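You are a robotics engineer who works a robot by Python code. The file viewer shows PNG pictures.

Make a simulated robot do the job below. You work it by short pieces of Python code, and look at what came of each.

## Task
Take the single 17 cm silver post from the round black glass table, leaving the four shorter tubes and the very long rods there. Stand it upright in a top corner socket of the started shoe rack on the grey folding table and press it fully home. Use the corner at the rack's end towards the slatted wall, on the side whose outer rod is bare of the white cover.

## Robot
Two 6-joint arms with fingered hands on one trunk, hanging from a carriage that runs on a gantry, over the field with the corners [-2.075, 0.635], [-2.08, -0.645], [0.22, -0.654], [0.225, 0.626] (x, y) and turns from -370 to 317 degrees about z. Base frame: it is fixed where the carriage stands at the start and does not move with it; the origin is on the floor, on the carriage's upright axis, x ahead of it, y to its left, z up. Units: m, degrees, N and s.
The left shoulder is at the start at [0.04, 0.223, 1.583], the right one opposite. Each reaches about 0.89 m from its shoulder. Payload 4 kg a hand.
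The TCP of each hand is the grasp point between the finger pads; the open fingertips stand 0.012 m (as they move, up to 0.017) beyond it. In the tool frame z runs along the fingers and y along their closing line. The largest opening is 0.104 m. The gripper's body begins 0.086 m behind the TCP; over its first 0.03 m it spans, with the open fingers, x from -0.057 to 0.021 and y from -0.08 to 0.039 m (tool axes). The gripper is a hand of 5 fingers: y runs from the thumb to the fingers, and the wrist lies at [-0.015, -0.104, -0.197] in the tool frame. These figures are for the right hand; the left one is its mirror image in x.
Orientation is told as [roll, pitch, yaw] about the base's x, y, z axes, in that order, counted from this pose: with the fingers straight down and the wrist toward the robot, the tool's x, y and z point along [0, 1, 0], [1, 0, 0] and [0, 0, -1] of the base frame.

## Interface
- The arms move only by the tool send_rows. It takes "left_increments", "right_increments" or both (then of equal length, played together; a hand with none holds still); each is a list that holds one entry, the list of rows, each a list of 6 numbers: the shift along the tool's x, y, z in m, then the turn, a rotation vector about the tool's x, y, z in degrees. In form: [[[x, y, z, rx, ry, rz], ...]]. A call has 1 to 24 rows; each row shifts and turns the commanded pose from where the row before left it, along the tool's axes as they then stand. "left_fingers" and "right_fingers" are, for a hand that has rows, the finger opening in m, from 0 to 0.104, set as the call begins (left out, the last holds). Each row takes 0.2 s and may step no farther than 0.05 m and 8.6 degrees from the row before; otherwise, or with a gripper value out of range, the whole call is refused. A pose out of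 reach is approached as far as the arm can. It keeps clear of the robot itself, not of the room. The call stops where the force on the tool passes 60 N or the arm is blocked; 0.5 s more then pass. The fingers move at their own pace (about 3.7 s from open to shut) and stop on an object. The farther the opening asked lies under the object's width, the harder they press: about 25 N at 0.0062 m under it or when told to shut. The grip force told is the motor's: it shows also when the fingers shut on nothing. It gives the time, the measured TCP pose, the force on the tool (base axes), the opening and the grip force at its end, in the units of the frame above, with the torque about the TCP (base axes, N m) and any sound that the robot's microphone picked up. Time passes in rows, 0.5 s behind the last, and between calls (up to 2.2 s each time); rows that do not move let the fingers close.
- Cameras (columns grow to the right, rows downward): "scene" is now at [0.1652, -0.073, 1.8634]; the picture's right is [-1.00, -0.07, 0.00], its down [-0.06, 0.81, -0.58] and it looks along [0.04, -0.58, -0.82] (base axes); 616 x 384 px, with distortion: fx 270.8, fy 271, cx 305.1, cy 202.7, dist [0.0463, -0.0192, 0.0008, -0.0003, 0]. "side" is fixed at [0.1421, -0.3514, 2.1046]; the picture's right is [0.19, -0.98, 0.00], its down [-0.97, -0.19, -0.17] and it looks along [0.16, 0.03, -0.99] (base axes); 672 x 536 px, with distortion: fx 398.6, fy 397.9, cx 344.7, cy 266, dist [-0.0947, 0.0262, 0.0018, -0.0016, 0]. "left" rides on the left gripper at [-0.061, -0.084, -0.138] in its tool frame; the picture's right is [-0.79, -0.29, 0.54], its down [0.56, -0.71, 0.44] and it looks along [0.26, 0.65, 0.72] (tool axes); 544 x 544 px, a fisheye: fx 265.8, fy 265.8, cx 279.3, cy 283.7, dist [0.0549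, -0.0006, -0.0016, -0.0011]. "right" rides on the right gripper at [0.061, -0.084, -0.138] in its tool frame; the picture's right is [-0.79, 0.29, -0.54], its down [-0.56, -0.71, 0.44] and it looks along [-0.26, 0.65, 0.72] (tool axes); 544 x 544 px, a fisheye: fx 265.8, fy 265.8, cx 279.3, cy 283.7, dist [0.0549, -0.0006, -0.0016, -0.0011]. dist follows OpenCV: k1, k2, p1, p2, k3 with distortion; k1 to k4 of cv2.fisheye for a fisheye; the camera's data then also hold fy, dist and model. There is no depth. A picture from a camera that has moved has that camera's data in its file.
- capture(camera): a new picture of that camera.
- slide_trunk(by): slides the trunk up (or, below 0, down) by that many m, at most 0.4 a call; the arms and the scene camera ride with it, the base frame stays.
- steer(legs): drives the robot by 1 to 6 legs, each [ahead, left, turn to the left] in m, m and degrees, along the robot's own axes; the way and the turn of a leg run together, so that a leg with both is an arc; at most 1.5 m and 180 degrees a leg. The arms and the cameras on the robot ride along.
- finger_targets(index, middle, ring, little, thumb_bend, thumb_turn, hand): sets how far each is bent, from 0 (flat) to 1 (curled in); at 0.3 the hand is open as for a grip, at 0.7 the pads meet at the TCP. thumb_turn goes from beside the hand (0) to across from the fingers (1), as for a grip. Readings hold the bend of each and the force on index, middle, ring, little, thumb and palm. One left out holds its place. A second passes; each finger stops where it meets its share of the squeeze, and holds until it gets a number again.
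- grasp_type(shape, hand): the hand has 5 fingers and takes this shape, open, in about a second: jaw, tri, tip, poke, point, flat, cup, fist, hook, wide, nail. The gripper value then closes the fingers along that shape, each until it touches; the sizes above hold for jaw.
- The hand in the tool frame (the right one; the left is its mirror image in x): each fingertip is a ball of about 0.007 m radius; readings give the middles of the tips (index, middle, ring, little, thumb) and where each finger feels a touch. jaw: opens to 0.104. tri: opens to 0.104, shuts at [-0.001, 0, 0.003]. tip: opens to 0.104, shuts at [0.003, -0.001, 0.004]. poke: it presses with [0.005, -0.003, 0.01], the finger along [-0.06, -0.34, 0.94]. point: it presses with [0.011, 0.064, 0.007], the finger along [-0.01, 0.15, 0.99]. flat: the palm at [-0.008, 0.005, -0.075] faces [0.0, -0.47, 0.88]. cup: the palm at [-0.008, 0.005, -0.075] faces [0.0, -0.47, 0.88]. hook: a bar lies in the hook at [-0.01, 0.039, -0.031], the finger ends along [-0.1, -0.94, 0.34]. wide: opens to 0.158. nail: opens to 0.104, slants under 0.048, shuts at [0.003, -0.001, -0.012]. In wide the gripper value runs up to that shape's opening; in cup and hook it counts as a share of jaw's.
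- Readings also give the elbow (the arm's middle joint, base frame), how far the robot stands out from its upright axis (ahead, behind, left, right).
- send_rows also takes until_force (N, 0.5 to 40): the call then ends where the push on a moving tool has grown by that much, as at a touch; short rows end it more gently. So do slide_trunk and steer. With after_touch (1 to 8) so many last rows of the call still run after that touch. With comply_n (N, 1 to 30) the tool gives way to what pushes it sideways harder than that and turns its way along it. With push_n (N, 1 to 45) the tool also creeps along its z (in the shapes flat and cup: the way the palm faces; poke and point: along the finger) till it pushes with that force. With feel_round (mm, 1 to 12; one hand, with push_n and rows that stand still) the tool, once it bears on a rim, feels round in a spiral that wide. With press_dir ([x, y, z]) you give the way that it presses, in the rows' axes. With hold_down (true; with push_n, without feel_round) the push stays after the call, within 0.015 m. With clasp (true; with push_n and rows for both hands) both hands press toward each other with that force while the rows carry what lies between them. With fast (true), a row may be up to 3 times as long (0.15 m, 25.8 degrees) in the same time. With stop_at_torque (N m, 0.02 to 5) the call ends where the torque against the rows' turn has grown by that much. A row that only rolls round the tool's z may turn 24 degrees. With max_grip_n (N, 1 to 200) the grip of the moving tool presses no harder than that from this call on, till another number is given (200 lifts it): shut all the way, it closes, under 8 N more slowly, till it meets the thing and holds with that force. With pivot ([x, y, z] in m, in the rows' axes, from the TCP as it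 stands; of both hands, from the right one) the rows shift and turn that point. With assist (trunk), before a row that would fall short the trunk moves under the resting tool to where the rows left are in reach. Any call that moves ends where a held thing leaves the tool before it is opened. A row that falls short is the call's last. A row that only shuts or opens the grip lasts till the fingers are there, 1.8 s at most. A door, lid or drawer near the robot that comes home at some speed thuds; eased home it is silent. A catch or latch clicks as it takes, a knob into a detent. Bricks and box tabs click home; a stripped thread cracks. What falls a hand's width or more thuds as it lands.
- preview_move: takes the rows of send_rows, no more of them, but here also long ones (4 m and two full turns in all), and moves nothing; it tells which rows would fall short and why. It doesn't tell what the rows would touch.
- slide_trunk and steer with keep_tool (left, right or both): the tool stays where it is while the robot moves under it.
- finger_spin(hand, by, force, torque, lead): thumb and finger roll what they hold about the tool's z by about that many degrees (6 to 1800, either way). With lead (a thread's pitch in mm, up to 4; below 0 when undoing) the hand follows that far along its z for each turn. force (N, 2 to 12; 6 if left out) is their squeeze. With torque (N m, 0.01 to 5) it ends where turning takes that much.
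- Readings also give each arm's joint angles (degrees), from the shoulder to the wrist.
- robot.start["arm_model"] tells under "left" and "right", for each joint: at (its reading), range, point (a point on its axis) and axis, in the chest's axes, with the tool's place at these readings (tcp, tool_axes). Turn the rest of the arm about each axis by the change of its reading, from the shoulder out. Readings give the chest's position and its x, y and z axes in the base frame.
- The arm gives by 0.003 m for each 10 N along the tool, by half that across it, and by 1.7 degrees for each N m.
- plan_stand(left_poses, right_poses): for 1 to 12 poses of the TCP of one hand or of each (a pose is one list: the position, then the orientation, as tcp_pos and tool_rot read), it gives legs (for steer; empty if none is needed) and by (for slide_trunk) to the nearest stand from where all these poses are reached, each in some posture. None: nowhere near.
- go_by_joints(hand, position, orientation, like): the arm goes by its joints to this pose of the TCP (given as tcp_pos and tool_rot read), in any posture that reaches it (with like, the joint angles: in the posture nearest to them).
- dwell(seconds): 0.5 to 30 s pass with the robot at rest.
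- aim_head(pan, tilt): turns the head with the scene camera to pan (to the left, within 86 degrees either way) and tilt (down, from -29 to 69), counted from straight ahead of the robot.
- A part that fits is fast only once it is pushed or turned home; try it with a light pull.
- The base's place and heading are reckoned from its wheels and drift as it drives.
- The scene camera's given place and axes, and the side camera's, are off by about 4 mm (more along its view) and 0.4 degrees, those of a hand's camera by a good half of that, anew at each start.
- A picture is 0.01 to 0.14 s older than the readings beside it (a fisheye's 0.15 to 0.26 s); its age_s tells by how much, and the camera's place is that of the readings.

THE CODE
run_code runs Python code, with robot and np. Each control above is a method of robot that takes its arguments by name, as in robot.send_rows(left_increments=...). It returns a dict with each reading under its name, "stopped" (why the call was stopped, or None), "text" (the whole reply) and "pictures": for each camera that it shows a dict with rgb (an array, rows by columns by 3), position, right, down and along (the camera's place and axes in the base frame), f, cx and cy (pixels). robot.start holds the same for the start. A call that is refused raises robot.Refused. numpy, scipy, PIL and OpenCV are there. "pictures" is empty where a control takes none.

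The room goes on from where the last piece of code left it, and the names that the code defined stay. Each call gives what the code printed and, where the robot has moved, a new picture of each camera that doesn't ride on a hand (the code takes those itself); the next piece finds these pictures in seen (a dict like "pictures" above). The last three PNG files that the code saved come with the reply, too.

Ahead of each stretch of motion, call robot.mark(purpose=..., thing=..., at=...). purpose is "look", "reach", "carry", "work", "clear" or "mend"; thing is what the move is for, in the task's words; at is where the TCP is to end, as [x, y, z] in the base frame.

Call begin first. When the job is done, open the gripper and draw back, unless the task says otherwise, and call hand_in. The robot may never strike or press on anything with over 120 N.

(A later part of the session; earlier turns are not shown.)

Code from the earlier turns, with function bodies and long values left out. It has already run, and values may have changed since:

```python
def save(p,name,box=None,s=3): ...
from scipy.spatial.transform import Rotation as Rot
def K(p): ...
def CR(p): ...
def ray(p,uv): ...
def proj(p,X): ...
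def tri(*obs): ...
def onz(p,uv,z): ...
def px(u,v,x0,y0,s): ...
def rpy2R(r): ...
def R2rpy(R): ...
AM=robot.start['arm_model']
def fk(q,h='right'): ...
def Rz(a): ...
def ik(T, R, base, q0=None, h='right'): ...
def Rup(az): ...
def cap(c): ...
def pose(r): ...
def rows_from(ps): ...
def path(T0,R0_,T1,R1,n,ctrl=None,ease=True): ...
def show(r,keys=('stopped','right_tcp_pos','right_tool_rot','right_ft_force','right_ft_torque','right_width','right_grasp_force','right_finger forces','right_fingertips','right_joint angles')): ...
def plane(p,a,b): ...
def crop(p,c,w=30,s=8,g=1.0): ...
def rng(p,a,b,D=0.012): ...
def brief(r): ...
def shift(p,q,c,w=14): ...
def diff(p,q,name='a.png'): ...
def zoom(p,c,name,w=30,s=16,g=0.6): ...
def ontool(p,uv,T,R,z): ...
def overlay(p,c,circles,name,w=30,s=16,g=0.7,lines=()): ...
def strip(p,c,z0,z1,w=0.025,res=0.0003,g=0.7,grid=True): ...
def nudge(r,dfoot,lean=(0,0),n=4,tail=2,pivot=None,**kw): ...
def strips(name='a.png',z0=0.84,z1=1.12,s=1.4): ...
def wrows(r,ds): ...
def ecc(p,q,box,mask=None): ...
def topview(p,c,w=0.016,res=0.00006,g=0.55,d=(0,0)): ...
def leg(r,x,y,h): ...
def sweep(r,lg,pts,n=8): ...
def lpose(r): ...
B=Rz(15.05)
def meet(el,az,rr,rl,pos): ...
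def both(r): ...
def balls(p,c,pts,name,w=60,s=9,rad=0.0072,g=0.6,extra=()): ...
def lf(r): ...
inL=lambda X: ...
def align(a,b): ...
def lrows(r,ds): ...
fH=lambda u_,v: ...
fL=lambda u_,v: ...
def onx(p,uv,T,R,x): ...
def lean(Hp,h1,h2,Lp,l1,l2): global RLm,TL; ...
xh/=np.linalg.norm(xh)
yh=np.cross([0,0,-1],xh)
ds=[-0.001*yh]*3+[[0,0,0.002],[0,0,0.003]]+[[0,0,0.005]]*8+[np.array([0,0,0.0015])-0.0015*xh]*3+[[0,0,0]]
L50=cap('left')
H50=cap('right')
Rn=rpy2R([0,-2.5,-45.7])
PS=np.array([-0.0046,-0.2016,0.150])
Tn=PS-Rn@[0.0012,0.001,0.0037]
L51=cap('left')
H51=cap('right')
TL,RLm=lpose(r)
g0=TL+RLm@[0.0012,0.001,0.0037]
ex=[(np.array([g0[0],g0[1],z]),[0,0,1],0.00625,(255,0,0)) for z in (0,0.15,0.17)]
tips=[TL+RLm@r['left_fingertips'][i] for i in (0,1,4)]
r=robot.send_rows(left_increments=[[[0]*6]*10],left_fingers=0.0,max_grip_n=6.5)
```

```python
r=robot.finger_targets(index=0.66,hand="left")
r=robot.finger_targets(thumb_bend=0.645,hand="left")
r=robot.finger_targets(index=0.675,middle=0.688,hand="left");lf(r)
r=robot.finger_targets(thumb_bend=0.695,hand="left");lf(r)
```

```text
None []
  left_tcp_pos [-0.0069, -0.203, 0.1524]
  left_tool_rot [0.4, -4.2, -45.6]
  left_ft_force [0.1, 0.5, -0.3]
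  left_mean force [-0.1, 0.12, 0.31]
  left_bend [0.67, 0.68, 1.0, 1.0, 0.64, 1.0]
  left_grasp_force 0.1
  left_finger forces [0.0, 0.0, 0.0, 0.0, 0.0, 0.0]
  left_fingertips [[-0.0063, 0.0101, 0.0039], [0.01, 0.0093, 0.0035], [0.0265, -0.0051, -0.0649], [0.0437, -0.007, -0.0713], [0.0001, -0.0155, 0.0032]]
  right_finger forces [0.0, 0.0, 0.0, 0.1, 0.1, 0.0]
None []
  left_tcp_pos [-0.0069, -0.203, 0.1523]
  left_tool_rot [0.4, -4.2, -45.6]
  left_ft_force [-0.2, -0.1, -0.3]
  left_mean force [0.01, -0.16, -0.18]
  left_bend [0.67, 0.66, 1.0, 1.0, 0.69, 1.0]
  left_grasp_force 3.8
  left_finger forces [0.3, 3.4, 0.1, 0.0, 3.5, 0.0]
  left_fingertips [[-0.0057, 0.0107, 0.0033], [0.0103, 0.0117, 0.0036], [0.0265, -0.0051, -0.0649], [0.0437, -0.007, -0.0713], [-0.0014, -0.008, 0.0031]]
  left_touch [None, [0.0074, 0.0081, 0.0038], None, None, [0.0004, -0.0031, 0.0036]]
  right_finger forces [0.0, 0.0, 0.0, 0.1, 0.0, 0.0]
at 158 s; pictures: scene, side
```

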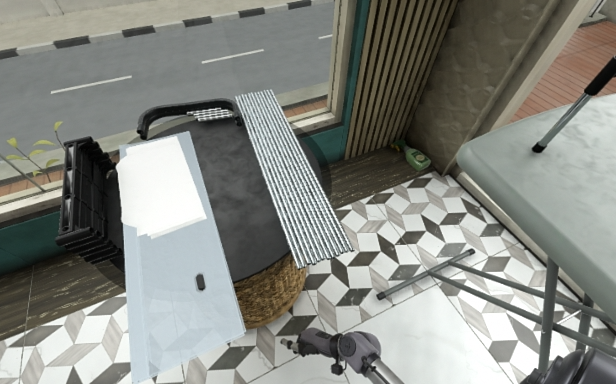

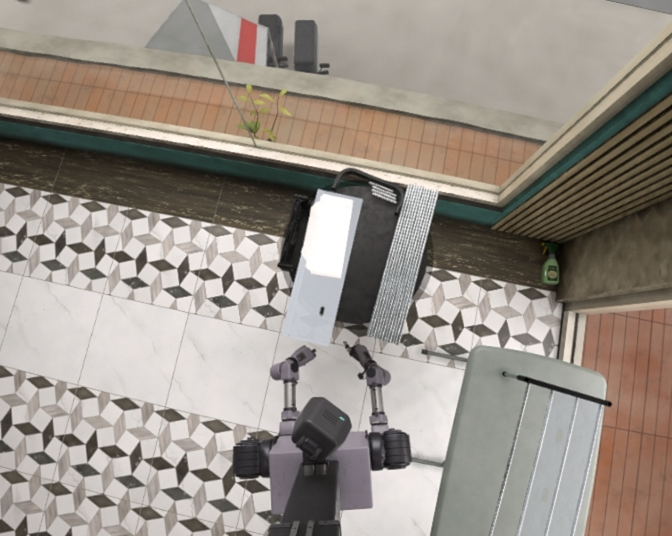

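```python
b0=np.array([0,0,0.828,0]);tun=np.array([0,0.012,-0.063])
for (x,y,z) in ((0.45,0.0,0.44),(0.5,0.02,0.46),(0.45,0.03,0.44)):
  for al_ in (80,100,120):
    Rr=Rup(al_);Tr=np.array([x,y,z-0.064])-Rr@tun
    q,e,_=ik(Tr,Rr,b0,[0,-5,0,80,70,-50,0]);print((x,y,z),al_,'R',q.round(0),round(e,3))
  for yl in (-60,-80):
    q,e,_=ik(np.array([x,y,z]),rpy2R([0,-4,yl]),b0,[0,-5,0,90,47,-60,-60],'left');print('    L',yl,q.round(0),round(e,3))
print(r['left_joint angles'],r['right_joint angles'])
```

```text
(0.45, 0.0, 0.44) 80 R [ -9. -16.   0.  90.  83. -44. -12.] 0.0
(0.45, 0.0, 0.44) 100 R [ -1. -10.   0.  85.  84. -62.  -7.] 0.0
(0.45, 0.0, 0.44) 120 R [  9.  -6.   0.  73.  85. -81.  -8.] 0.0
    L -60 [  12.  -23.    0.  109.   18. -100.  -54.] 0.051
    L -80 [  17.  -23.    0.  103.   22. -110.  -66.] 0.03
(0.5, 0.02, 0.46) 80 R [ -1. -18.   0.  86.  78. -42.  -8.] 0.0
(0.5, 0.02, 0.46) 100 R [  7. -12.   0.  79.  81. -61.  -5.] 0.0
(0.5, 0.02, 0.46) 120 R [ 18.  -8.   0.  65.  84. -80.  -7.] 0.0
    L -60 [  19.  -23.    0.  103.   14. -100.  -51.] 0.023
    L -80 [  24.  -23.    0.   98.   19. -109.  -64.] 0.001
(0.45, 0.03, 0.44) 80 R [ -8. -20.   0.  88.  81. -43. -15.] 0.0
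(0.45, 0.03, 0.44) 100 R [ -1. -14.   0.  83.  80. -62.  -9.] 0.0
(0.45, 0.03, 0.44) 120 R [  9.  -9.   0.  72.  82. -80.  -9.] 0.0
    L -60 [  11.  -23.    0.  112.   16. -102.  -54.] 0.03
    L -80 [  15.  -23.    0.  107.   20. -111.  -67.] 0.009
[-15.0, -11.3, 0.0, 89.3, 30.6, -58.7, -78.2] [-21.0, -2.3, 0.0, 90.9, 58.5, -40.7, -22.3]
at 158 s; pictures: none, as the robot has not moved
```

```python
TL,RLm=lpose(r);TRm,RRm=pose(r);cp=np.array(r['chest position'])
def W(v): return cp*[1,1,0]+B@np.array(v)
for (x,y,z,al_,yl) in ((0.48,0.07,0.42,115,-80),(0.5,0.07,0.46,120,-85),(0.44,0.07,0.40,120,-80),(0.48,0.05,0.42,110,-85)):
    Rr=Rup(al_);Tr=np.array([x,y,z-0.064])-Rr@tun
    q,e,_=ik(Tr,Rr,b0,[0,-5,0,80,70,-50,0]);q2,e2,_=ik(np.array([x,y,z]),rpy2R([0,-4,yl]),b0,[0,-5,0,90,47,-60,-60],'left')
    print((x,y,z,al_,yl),q.round(0),round(e,3),q2.round(0),round(e2,3))
    t=robot.preview_move(right_increments=[rows_from(path(TRm,RRm,W(Tr),B@Rr,6))])['text'];print('  ',t.split('\n')[0])
    t=robot.preview_move(left_increments=[rows_from(path(TL,RLm,W([x,y,z]),B@rpy2R([0,-4,yl]),6))])['text'];print('  ',t.split('\n')[0])
```

```text
(0.48, 0.07, 0.42, 115, -80) [ 16. -13.   0.  57.  83. -72. -17.] 0.0 [  18.  -15.    0.  101.   27. -108.  -65.] 0.0
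   right hand would fall short: row 5, 6 (row 5: the arm would meet the robot's body; short by 0.005 m and 1.0 degrees; another posture of the arm reaches the last pose; with assist the robot looks for a place from which the rows are in reach)
   left hand would fall short: row 1, 2, 3, 4, 5, 6 (row 1: the arm would meet the robot's body; short by 0.036 m and 2.0 degrees; another posture of the arm reaches the last pose; with assist the robot looks for a place from which the rows are in reach)
(0.5, 0.07, 0.46, 120, -85) [ 19. -13.   0.  61.  80. -77.  -9.] 0.0 [  25.  -14.    0.   99.   30. -113.  -65.] 0.0
   right hand would fall short: row 5, 6 (row 5: the arm would meet the robot's body; short by 0.014 m and 2.0 degrees; another posture of the arm reaches the last pose; with assist the robot looks for a place from which the rows are in reach)
   left hand would fall short: row 1, 2, 3, 4, 5, 6 (row 1: the arm would meet the robot's body; short by 0.041 m and 3.0 degrees; another posture of the arm reaches the last pose; with assist the robot looks for a place from which the rows are in reach)
(0.44, 0.07, 0.4, 120, -80) [ 13. -12.   0.  57.  82. -77. -19.] 0.0 [  11.  -17.    0.  107.   25. -108.  -68.] 0.0
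   right hand would fall short: row 6 (row 6: the arm would meet the robot's body; short by 0.024 m and 5.0 degrees; another posture of the arm reaches the last pose; with assist the robot looks for a place from which the rows are in reach)
   left hand would fall short: row 1, 2, 3, 4, 5, 6 (row 1: the arm would meet the robot's body; short by 0.032 m and 2.0 degrees; another posture of the arm reaches the last pose; with assist the robot looks for a place from which the rows are in reach)
(0.48, 0.05, 0.42, 110, -85) [ 12. -12.   0.  63.  84. -68. -15.] 0.0 [  20.  -18.    0.   98.   25. -109.  -70.] 0.0
   right hand would fall short: row 6 (row 6: the arm would meet the robot's body; short by 0.007 m and 1.0 degrees; another posture of the arm reaches the last pose; with assist the robot looks for a place from which the rows are in reach)
   left hand would fall short: row 1, 2, 3, 4, 5, 6 (row 1: the arm would meet the robot's body; short by 0.036 m and 3.0 degrees; another posture of the arm reaches the last pose; with assist the robot looks for a place from which the rows are in reach)
at 158 s; pictures: scene, side
```

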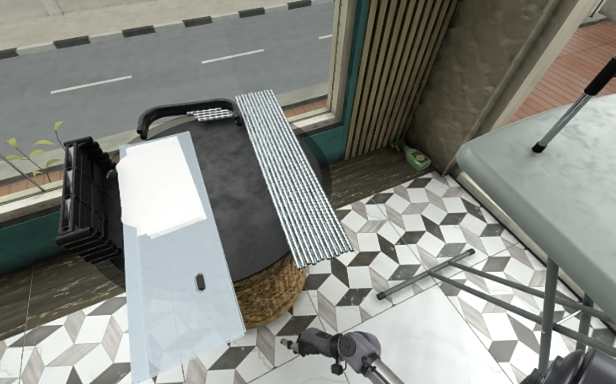

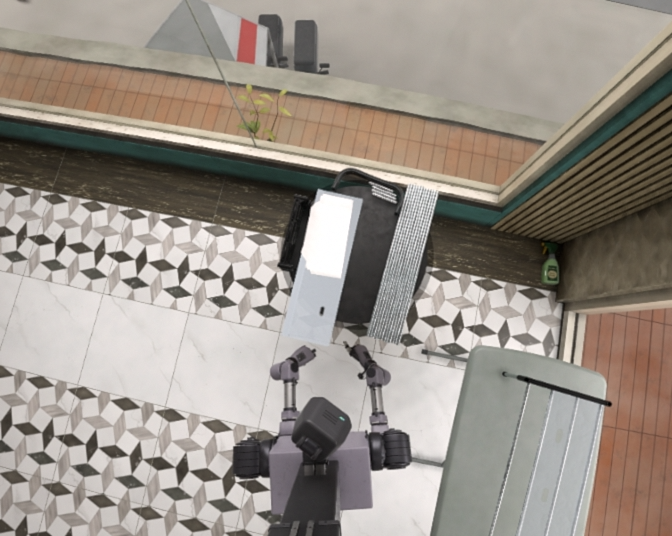

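```python
import itertools
def meet2(x,y,z,al_,yl,tilt):
    Rt=Rot.from_euler('x',-tilt,degrees=True).as_matrix();u=Rt@[0,0,1]
    Rr=Rt@Rup(al_);Tl=np.array([x,y,z]);return Tl,Rt@rpy2R([0,-4,yl]),Tl-0.064*u-Rr@tun,Rr
for tilt in (0,10,20):
    res=[]
    for x,z,y in itertools.product((0.35,0.45,0.55),(0.32,0.38,0.46),(0.02,0.05,0.08)):
        bl=[];br=[]
        for yl in (-65,-90):
            Tl,Rl,_,_=meet2(x,y,z,100,yl,tilt);q2,e2,_=ik(Tl,Rl,b0,[0,-5,0,90,47,-80,-70],'left')
            if e2<1e-4 and q2[5]>-110: bl.append((q2[1],yl,q2.round(0)))
        for al_ in (110,130):
            _,_,Tr,Rr=meet2(x,y,z,al_,-80,tilt);q,e,_=ik(Tr,Rr,b0,[0,-5,0,70,80,-70,-10])
            if e<1e-4 and q[3]>25: br.append((q[1],al_,q.round(0)))
        if bl and br:
            l_=max(bl,key=lambda t:t[0]);r_=max(br,key=lambda t:t[0]);res.append((min(l_[0],r_[0]),(x,y,z),l_[1:],r_[1:]))
    res.sort(key=lambda t:-t[0])
    for t in res[:4]: print(tilt,t)
```

```text
0 (np.float64(-13.316817685175725), (0.45, 0.08, 0.38), (-90, array([  15.,  -13.,    0.,   99.,   31., -109.,  -75.])), (110, array([ 13., -13.,   0.,  52.,  87., -66., -26.])))
0 (np.float64(-13.619420335655077), (0.55, 0.08, 0.46), (-65, array([  27.,  -13.,    0.,   96.,   24., -100.,  -52.])), (110, array([ 25., -14.,   0.,  51.,  84., -65., -14.])))
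0 (np.float64(-13.845735358328938), (0.55, 0.05, 0.46), (-90, array([  35.,  -14.,    0.,   82.,   31., -109.,  -70.])), (110, array([ 24., -11.,   0.,  55.,  85., -67., -12.])))
0 (np.float64(-15.418414714824113), (0.35, 0.08, 0.32), (-90, array([  -3.,  -15.,    0.,  109.,   27., -105.,  -83.])), (110, array([  5., -13.,   0.,  48.,  92., -68., -40.])))
10 (np.float64(-9.064515594914786), (0.55, 0.05, 0.46), (-90, array([  33.,   -8.,    0.,   83.,   46., -106.,  -68.])), (130, array([ 38.,  -9.,   0.,  38.,  74., -83., -13.])))
10 (np.float64(-9.380037553176264), (0.45, 0.05, 0.32), (-90, array([ 13.,  -9.,   0.,  88.,  42., -97., -81.])), (110, array([ 20.,  -9.,   0.,  36.,  86., -63., -36.])))
10 (np.float64(-10.760012597745064), (0.45, 0.05, 0.38), (-90, array([  14.,  -11.,    0.,   98.,   42., -105.,  -74.])), (130, array([ 20., -10.,   0.,  50.,  72., -83., -18.])))
10 (np.float64(-11.600890471058737), (0.55, 0.08, 0.46), (-90, array([  33.,   -4.,    0.,   84.,   50., -106.,  -68.])), (130, array([ 41., -12.,   0.,  31.,  73., -80., -16.])))
20 (np.float64(-7.57116470616388), (0.55, 0.02, 0.46), (-90, array([  32.,   -8.,    0.,   81.,   56., -100.,  -69.])), (130, array([ 31.,  -7.,   0.,  55.,  64., -88.,  -1.])))
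20 (np.float64(-7.70537330993737), (0.55, 0.02, 0.38), (-90, array([ 32.,  -7.,   0.,  67.,  55., -92., -81.])), (110, array([ 25.,  -8.,   0.,  49.,  69., -63., -14.])))
20 (np.float64(-8.111012808444183), (0.45, 0.02, 0.32), (-90, array([ 13.,  -8.,   0.,  84.,  53., -93., -83.])), (130, array([ 27.,  -6.,   0.,  33.,  67., -78., -26.])))
20 (np.float64(-9.006558831617795), (0.45, 0.05, 0.32), (-90, array([ 13.,  -4.,   0.,  85.,  57., -93., -83.])), (130, array([ 30.,  -9.,   0.,  26.,  67., -74., -29.])))
at 158 s; pictures: none, as the robot has not moved
```

```python
print(r['text'])
for c in ['scene','left','right']:
    p=cap(c); save(p,c+'.png')
```

```text
time_s: 158.2
left_tcp_pos: [-0.0069, -0.203, 0.1523]
left_tool_rot: [0.4, -4.2, -45.6]
left_ft_force: [-0.2, -0.1, -0.3]
left_mean force: [0.01, -0.16, -0.18]
left_ft_torque: [-0.01, 0.0, 0.05]
left_width: 0.005
left_grasp_force: 3.8
left_shape: fingers
left_bend: [0.67, 0.66, 1.0, 1.0, 0.69, 1.0]
left_finger forces: [0.3, 3.4, 0.1, 0.0, 3.5, 0.0]
left_fingertips: [[-0.0057, 0.0107, 0.0033], [0.0103, 0.0117, 0.0036], [0.0265, -0.0051, -0.0649], [0.0437, -0.007, -0.0713], [-0.0014, -0.008, 0.0031]]
left_touch: [-, [0.0074, 0.0081, 0.0038], -, -, [0.0004, -0.0031, 0.0036]]
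left_joint angles: [-15.0, -11.3, 0.0, 89.3, 30.6, -58.7, -78.2]
left_elbow: [-0.3366, -0.218, 0.4965]
right_tcp_pos: [0.0418, -0.3684, 0.1828]
right_tool_rot: [45.4, -0.2, 15.2]
right_ft_force: [0.6, -0.3, -0.1]
right_mean force: [0.2, 0.08, -0.06]
right_ft_torque: [0.02, -0.01, 0.03]
right_width: 0.0
right_grasp_force: 25.8
right_shape: hook
right_bend: [1.0, 1.0, 1.0, 1.0, 0.81, 0.14]
right_finger forces: [0.0, 0.0, 0.0, 0.1, 0.0, 0.0]
right_fingertips: [[0.0074, -0.0015, -0.0654], [-0.0099, -0.0041, -0.0671], [-0.0267, -0.0054, -0.0757], [-0.0429, -0.0038, -0.0728], [0.0395, 0.0535, -0.043]]
right_joint angles: [-21.0, -2.3, 0.0, 90.9, 58.5, -40.7, -22.3]
right_elbow: [-0.2799, -0.5818, 0.4972]
trunk travel left (down, up): [-0.001, 0.799]
robot x, y, heading: [-0.2812, -0.3677, 14.7]
stands out: [0.375, 0.118, 0.288, 0.298]
chest position: [-0.2796, -0.3643, 0.828]
chest axes: [[0.9657, 0.2596, 0.0], [-0.2596, 0.9657, 0.0], [0.0, 0.0, 1.0]]
head pan, tilt: [-40.0, 54.0]
at 158 s; pictures: scene.png, left.png, right.png
```

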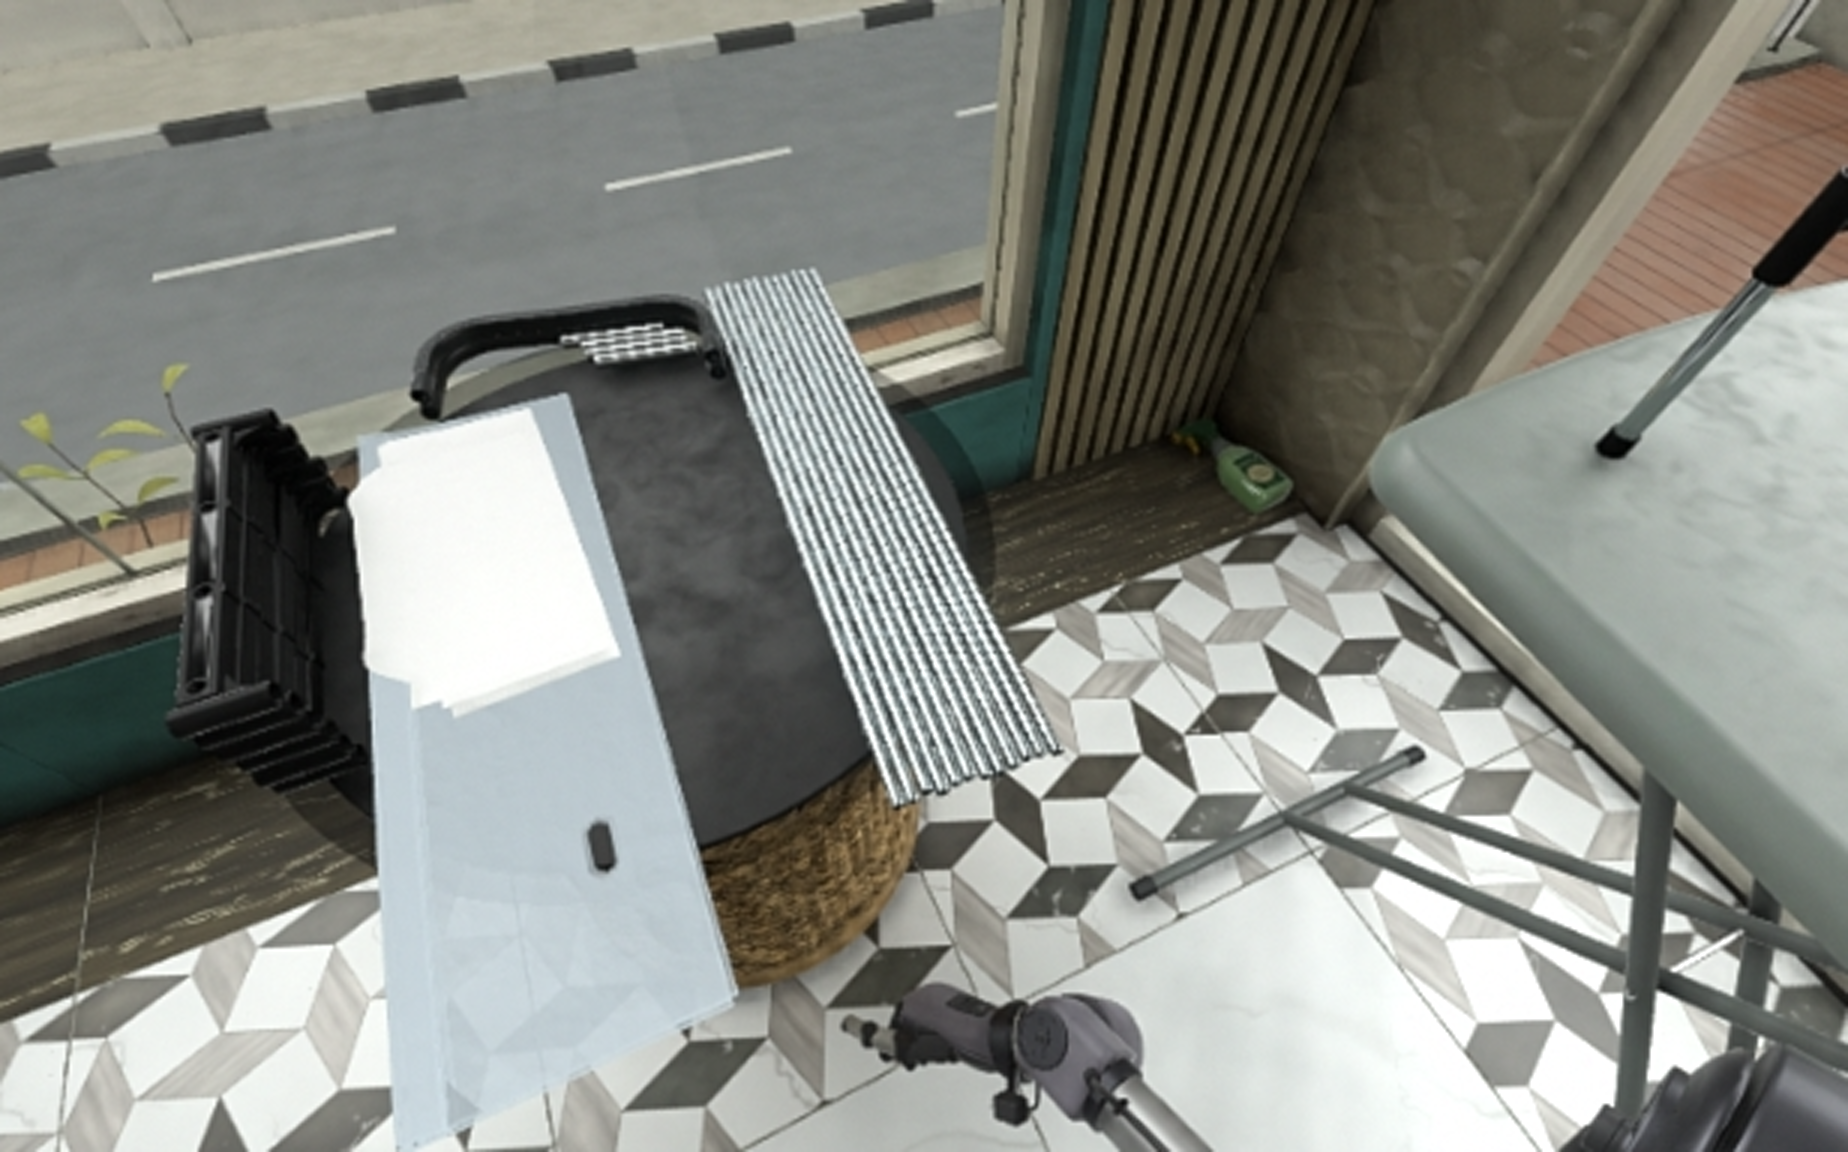

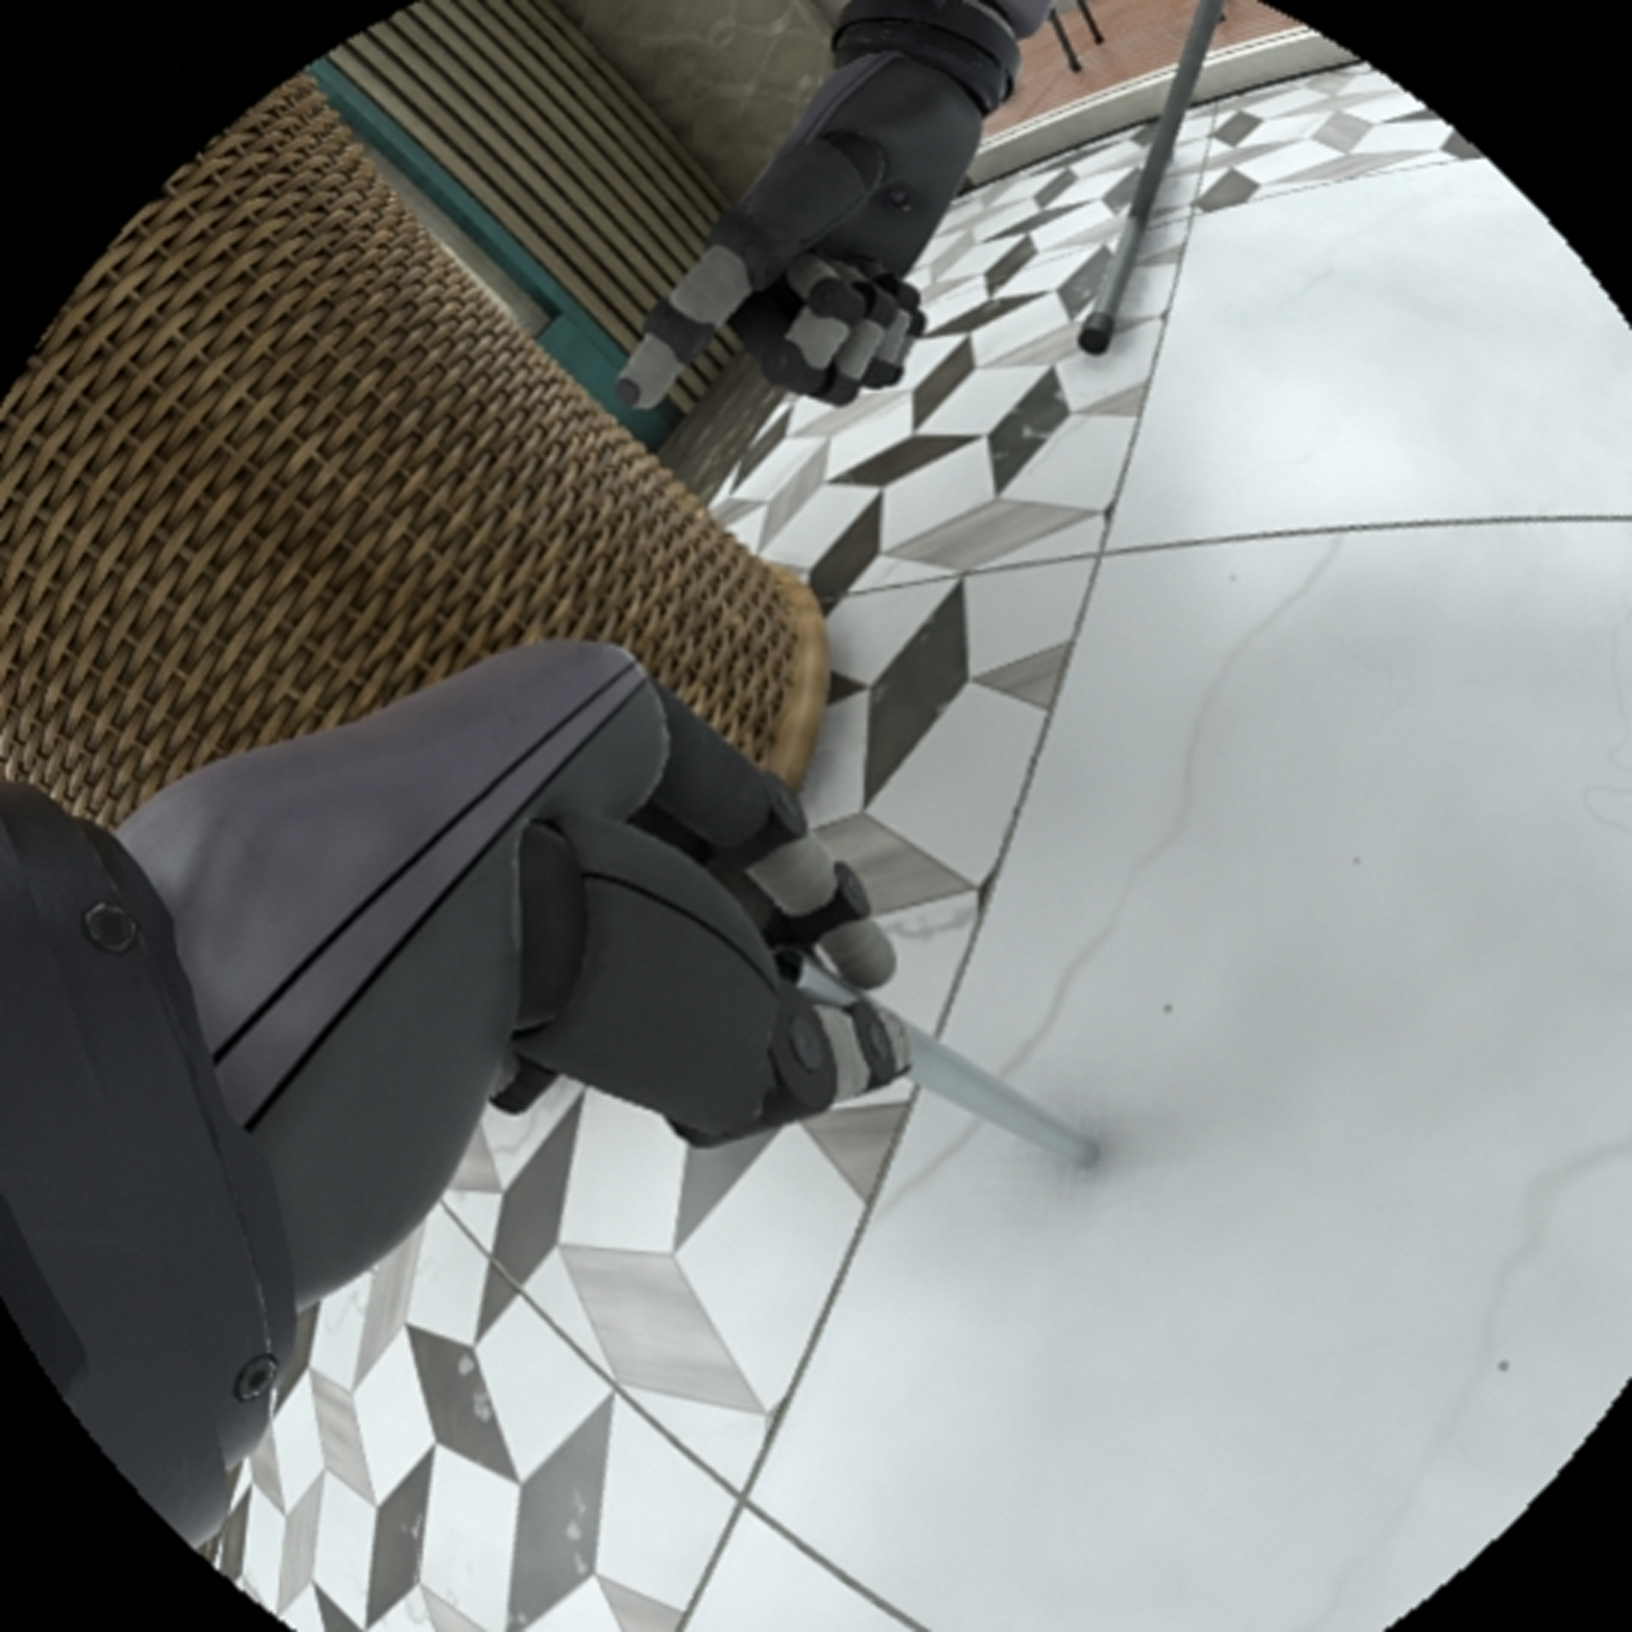

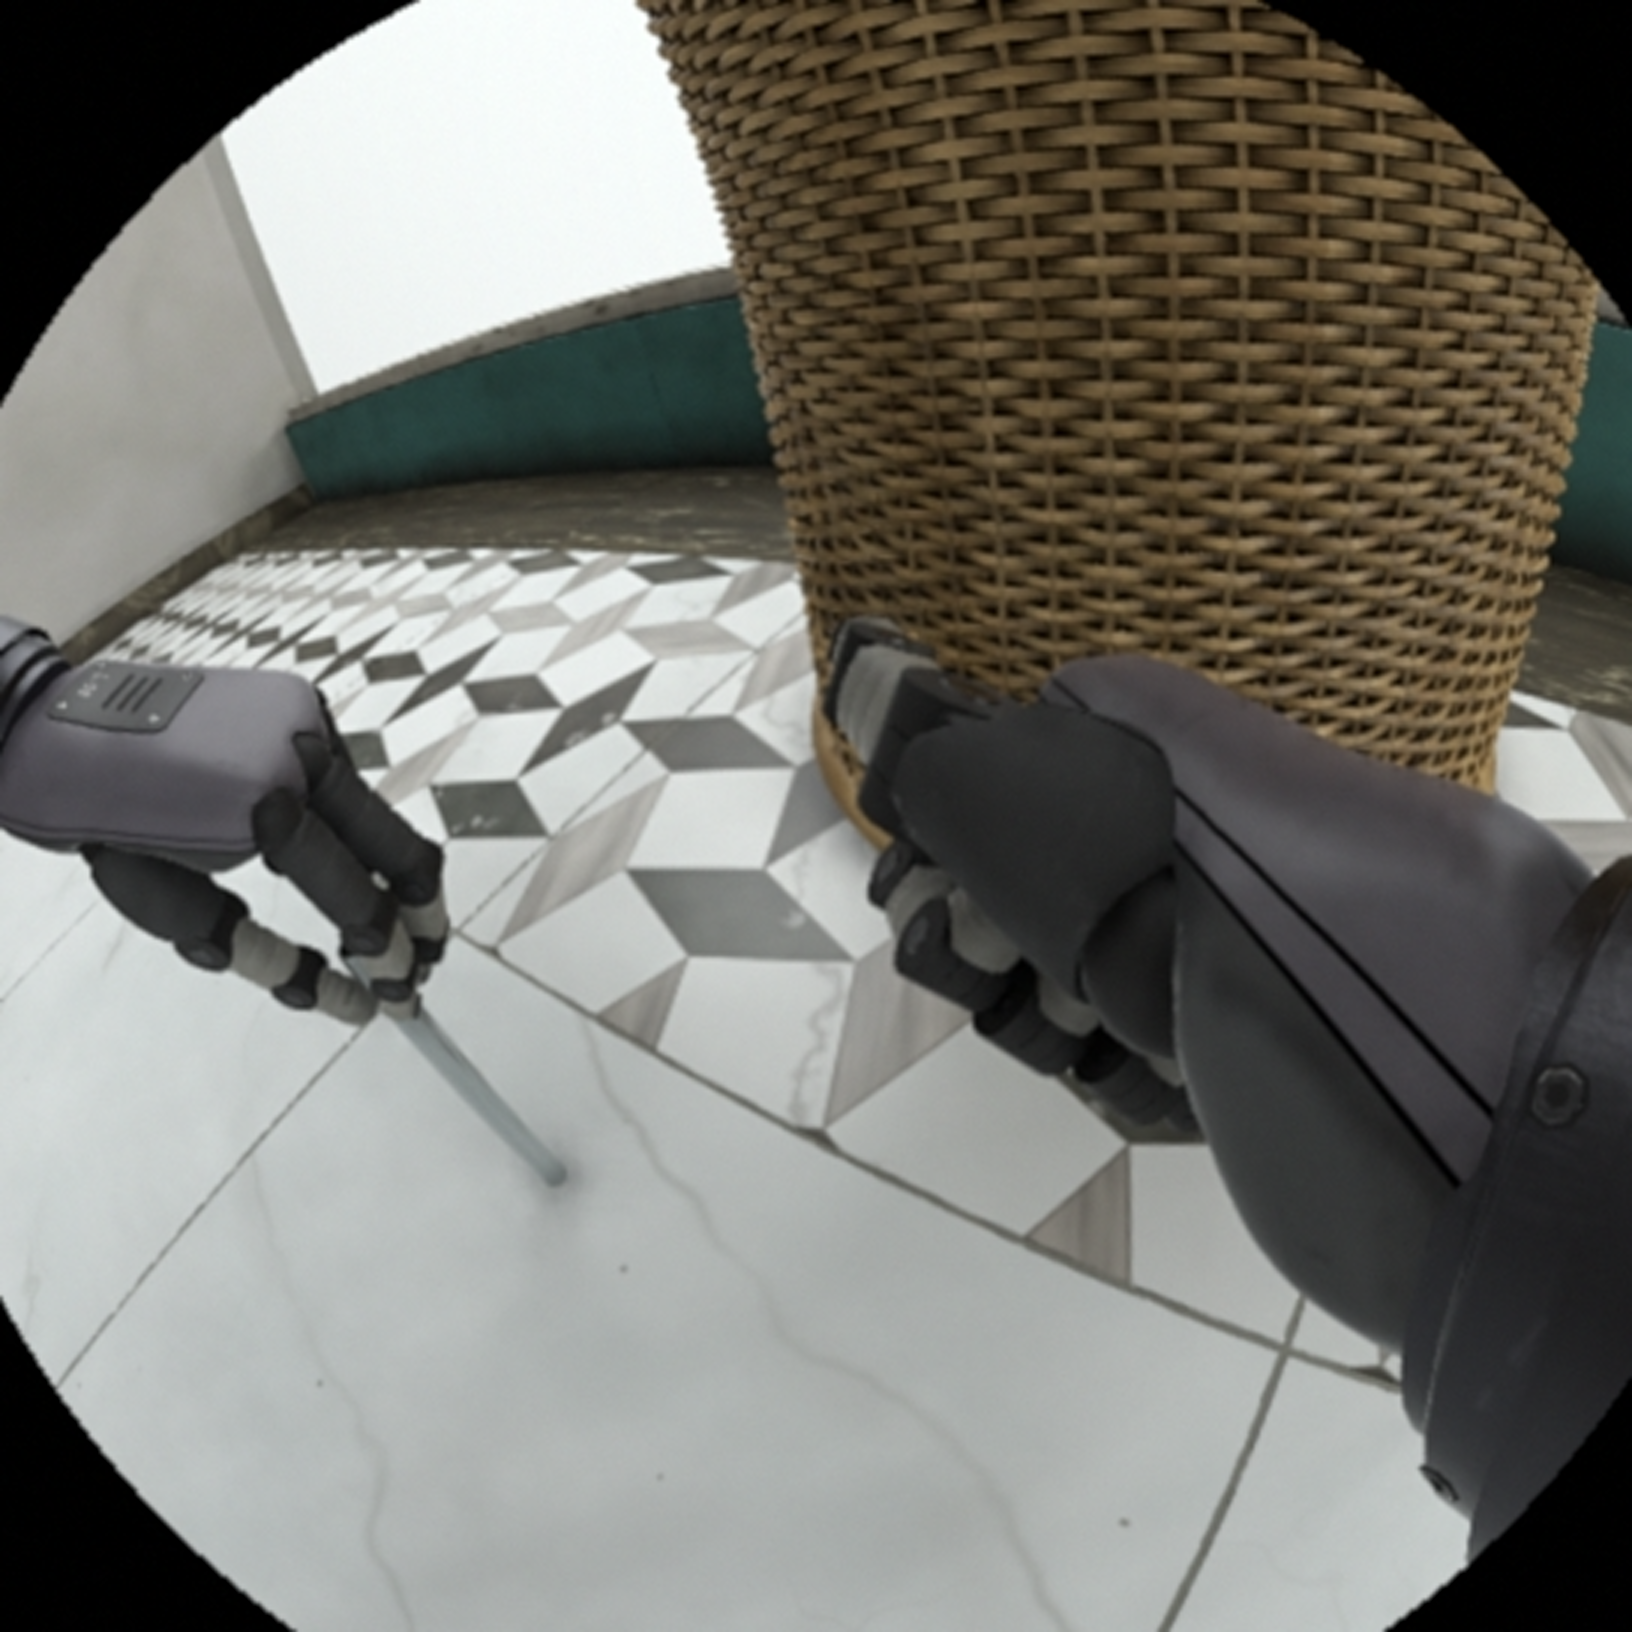

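```python
robot.mark(purpose='mend',thing='17 cm silver post',at=[-0.007,-0.203,0.182])
r=robot.slide_trunk(by=0.03);both(r)
pl=cap('left');pr=cap('right')
save(pl,'left.png',(220,270,420,440),5);save(pr,'right.png',(60,270,260,440),5)
print(AM['left']['range'],AM['right']['range'])
```

```text
None ['robot x, y, heading: [-0.2812, -0.3677, 14.7]', 'chest position: [-0.28, -0.3647, 0.8579]']
left tcp_pos [-0.0057, -0.2028, 0.1817]
left tool_rot [0.4, -4.2, -45.6]
left ft_force [-0.3, -0.1, 0.7]
left width 0.0049
left grasp_force 3.7
left finger forces [0.4, 3.2, 0.0, 0.0, 3.3, 0.1]
left fingertips [[-0.0057, 0.0107, 0.0033], [0.0098, 0.0129, 0.0058], [0.0265, -0.0051, -0.0649], [0.0437, -0.007, -0.0713], [-0.0014, -0.008, 0.0031]]
left touch [[-0.0001, 0.0069, 0.0041], [0.0074, 0.0081, 0.0043], None, None, [0.0003, -0.003, 0.004]]
left joint angles [-14.9, -11.3, 0.0, 89.0, 30.7, -58.6, -78.2]
right tcp_pos [0.0422, -0.3685, 0.2123]
right tool_rot [45.3, -0.2, 15.1]
right ft_force [0.1, -0.3, 0.0]
right width 0.0
right grasp_force 24.8
right finger forces [0.0, 0.1, 0.0, 0.0, 0.0, 0.1]
right fingertips [[0.0074, -0.0015, -0.0654], [-0.0099, -0.0041, -0.0671], [-0.0267, -0.0054, -0.0757], [-0.0429, -0.0038, -0.0728], [0.0395, 0.0535, -0.043]]
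right joint angles [-21.0, -2.3, 0.0, 90.8, 58.6, -40.7, -22.5]
[[-66.0, 170.0], [-23.0, 147.0], [0.0, 0.0], [2.0, 144.0], [-164.0, 164.0], [-115.0, 115.0], [-172.0, 172.0]] [[-66.0, 170.0], [-23.0, 147.0], [0.0, 0.0], [2.0, 144.0], [-164.0, 164.0], [-115.0, 115.0], [-172.0, 172.0]]
at 159 s; pictures: scene, side, left.png, right.png
```

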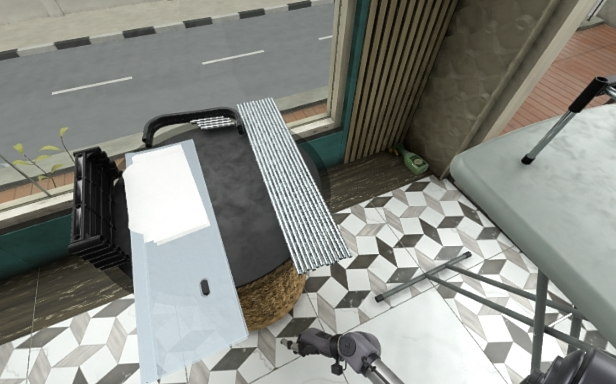

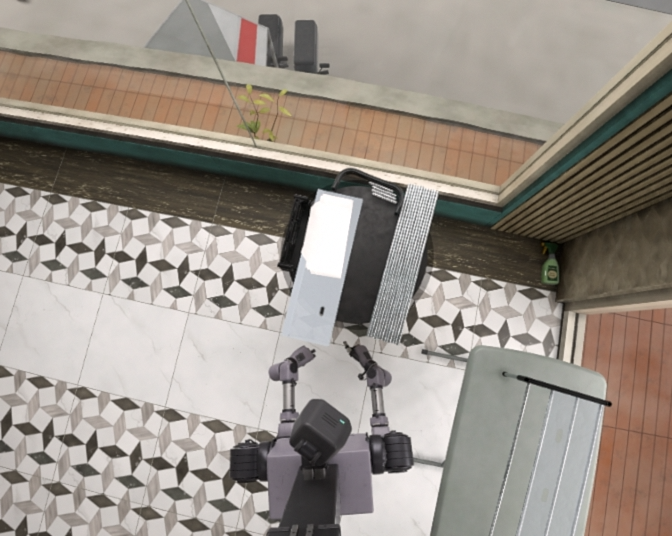

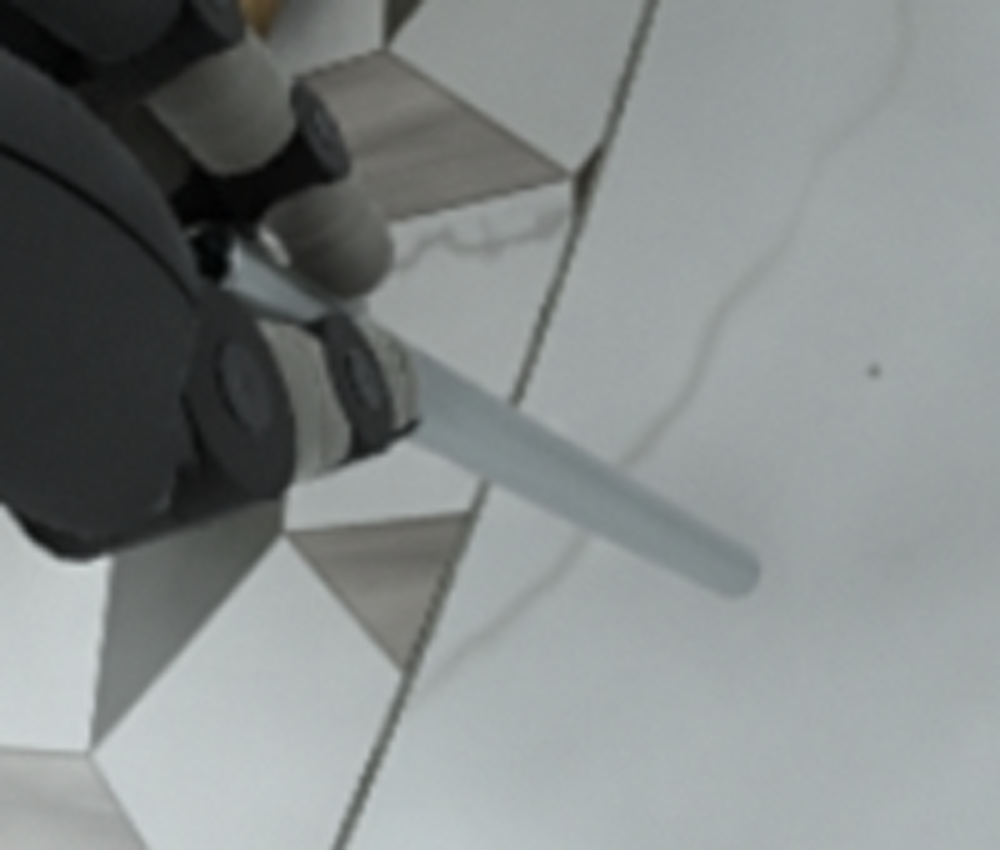

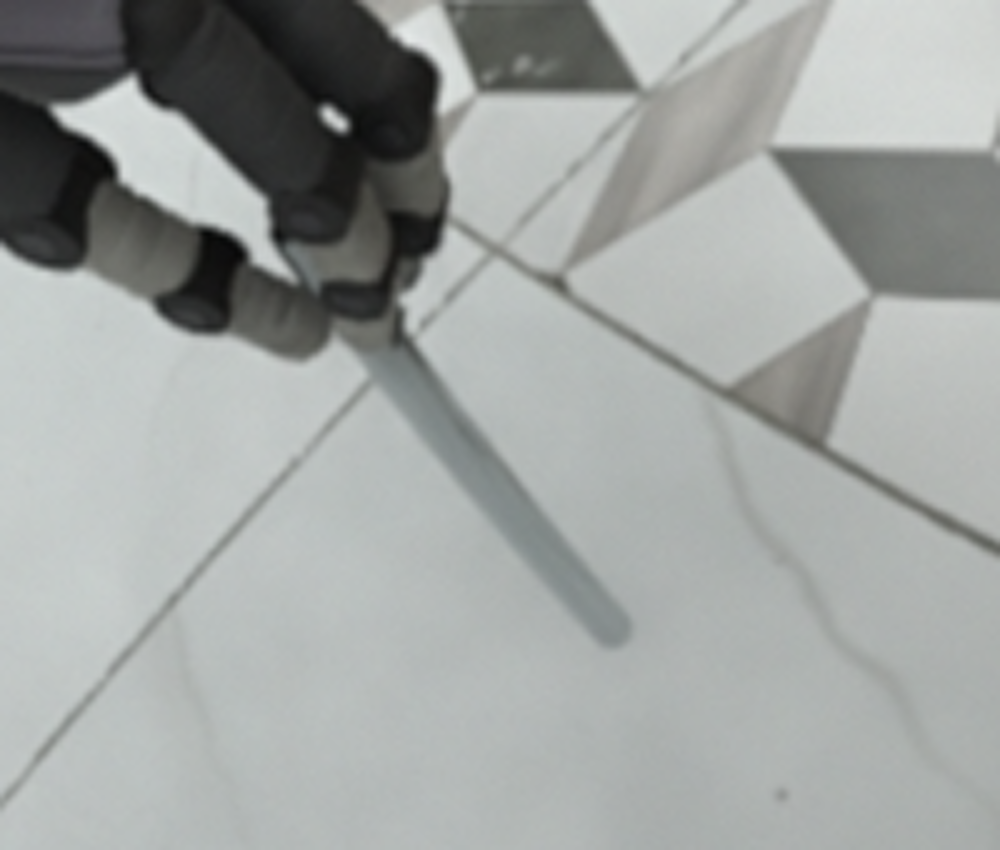

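```python
Tl,Rl=lpose(r)
uvl=((220+(733+.5)/5-.5)+2.7,270+(570+.5)/5-.5);uvr=(60+(612+.5)/5-.5,270+(630+.5)/5-.5)
F,e=tri((pl,uvl),(pr,uvr));print(F,e,Rl.T@(F-Tl))
F,e=tri((pl,(uvl[0]-2.7,uvl[1])),(pr,uvr));print(F,e,Rl.T@(F-Tl))
ql0=r['left_joint angles'];qr0=r['right_joint angles']
import itertools,time
t0=time.time();res=[]
bb=[0,0,0.828,0]
for tilt in (0,8,15):
  for x,z in ((0.42,0.3),(0.5,0.4),(0.55,0.5),(0.6,0.6),(0.65,0.7)):
    for y in (0.02,0.05,0.08):
      bl=[];br=[]
      for yl in (-60,-75,-90,-105):
        a,A,b,Bm=meet2(x,y,z,110,yl,tilt);q,e,_=ik(a,A,bb,ql0,'left')
        if e<1e-3: bl.append((q[1],yl,q.round()))
      for al in (90,110,130):
        a,A,b,Bm=meet2(x,y,z,al,-90,tilt);q,e,_=ik(b,Bm,bb,qr0,'right')
        if e<1e-3: br.append((q[1],al,q.round()))
      if bl and br:
        L=max(bl,key=lambda v:v[0]);Rr_=max(br,key=lambda v:v[0])
        if min(L[0],Rr_[0])>-12: print(tilt,x,y,z,'L',L[1],L[2],'R',Rr_[1],Rr_[2])
print(time.time()-t0)
```

```text
[-0.0165 -0.2059  0.0327] [np.float64(2.9314809414360624e-05), np.float64(2.9314809414317937e-05)] [-0.0109 -0.0162  0.1481]
[-0.0152 -0.2056  0.0334] [np.float64(0.001415764757045978), np.float64(0.0014157647570460063)] [-0.0098 -0.0155  0.1475]
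0 0.55 0.08 0.5 L -90 [  37.  -10.    0.   88.   37. -115.  -65.] R 130 [ 39. -12.   0.  37.  82. -83. -14.]
0 0.65 0.05 0.7 L -105 [  85.  -10.    0.   30.   44. -112.  -77.] R 130 [ 53. -10.   0.  49.  83. -87.  12.]
8 0.42 0.05 0.3 L -90 [  8. -11.   0.  91.  38. -96. -83.] R 90 [  9. -10.   0.  42. 105. -50. -51.]
8 0.5 0.05 0.4 L -105 [  28.  -10.    0.   81.   43. -111.  -85.] R 110 [ 16. -11.   0.  59.  77. -66. -15.]
8 0.55 0.05 0.5 L -90 [  36.  -10.    0.   87.   44. -111.  -64.] R 130 [ 32. -10.   0.  54.  74. -87.  -3.]
8 0.6 0.05 0.6 L -90 [  51.   -8.    0.   78.   48. -113.  -57.] R 130 [ 39. -10.   0.  60.  74. -89.  10.]
8 0.65 0.02 0.7 L -105 [  82.   -9.    0.   34.   51. -110.  -75.] R 130 [ 51.  -7.   0.  57.  78. -92.  19.]
8 0.65 0.05 0.7 L -105 [  80.   -7.    0.   37.   53. -113.  -75.] R 130 [ 52. -10.   0.  55.  75. -90.  18.]
15 0.42 0.02 0.3 L -90 [  8. -11.   0.  88.  45. -93. -84.] R 110 [ 11.  -7.   0.  50.  80. -64. -30.]
15 0.42 0.05 0.3 L -90 [  8.  -7.   0.  89.  49. -94. -84.] R 110 [ 12. -10.   0.  47.  79. -61. -31.]
15 0.5 0.02 0.4 L -105 [  28.  -11.    0.   79.   49. -107.  -86.] R 130 [ 27.  -7.   0.  48.  70. -85. -13.]
15 0.5 0.05 0.4 L -90 [  22.   -7.    0.   88.   51. -101.  -73.] R 130 [ 28. -10.   0.  45.  68. -82. -14.]
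15 0.55 0.02 0.5 L -105 [  40.  -10.    0.   77.   53. -112.  -76.] R 130 [ 29.  -8.   0.  63.  68. -90.   3.]
15 0.55 0.05 0.5 L -90 [  34.   -6.    0.   87.   54. -107.  -63.] R 130 [ 30. -11.   0.  61.  66. -88.   3.]
15 0.6 0.02 0.6 L -105 [  56.   -9.    0.   67.   57. -114.  -70.] R 130 [ 38.  -8.   0.  66.  69. -94.  15.]
15 0.6 0.05 0.6 L -105 [  55.   -5.    0.   68.   60. -115.  -70.] R 130 [ 39. -11.   0.  64.  66. -92.  15.]
15 0.65 0.02 0.7 L -105 [  78.   -7.    0.   39.   59. -109.  -74.] R 130 [ 52.  -7.   0.  60.  71. -95.  22.]
15 0.65 0.05 0.7 L -90 [  68.   -4.    0.   61.   59. -109.  -56.] R 130 [ 52. -10.   0.  58.  68. -93.  22.]
4.799522399902344
at 159 s; pictures: none, as the robot has not moved
```

```python
Tr,Rr=pose(r)
ex=[(Tr+Rr@np.array([x,tun[1],tun[2]]),Rr[:,0],0.00625,(255,0,0) if x>0.02 else (255,255,0)) for x in (-0.095,-0.075,-0.055,-0.03,-0.01,0.01,0.03,0.045,0.06,0.075)]
tips=[Tr+Rr@np.array(t) for t in r['right_fingertips']]
c=proj(pl,Tr+Rr@tun)[0];balls(pl,Tr+Rr@tun,tips,'a.png',w=70,s=7,extra=ex) if False else None
for p,n,w,s in ((pl,'a.png',70,7),(pr,'b.png',110,4),(seen['scene'],'c.png',40,12)):
    try: balls(p,Tr+Rr@tun,tips,n,w=w,s=s,extra=ex)
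    except Exception as e_: print(n,e_)
```

```text
a.png OpenCV(4.12.0) /io/opencv/modules/imgproc/src/resize.cpp:4208: error: (-215:Assertion failed) !ssize.empty() in function 'resize'

b.png OpenCV(4.12.0) /io/opencv/modules/imgproc/src/resize.cpp:4208: error: (-215:Assertion failed) !ssize.empty() in function 'resize'

c.png OpenCV(4.12.0) /io/opencv/modules/imgproc/src/resize.cpp:4208: error: (-215:Assertion failed) !ssize.empty() in function 'resize'
at 159 s; pictures: none, as the robot has not moved
```

```python
for p,n,w,s in ((pl,'a.png',70,7),(pr,'b.png',110,4),(seen['scene'],'c.png',30,14)):
    try: balls(p,proj(p,Tr+Rr@tun)[0],tips,n,w=w,s=s,extra=ex)
    except Exception as e_: print(n,e_)
```

```text
at 159 s; pictures: a.png, b.png, c.png
```

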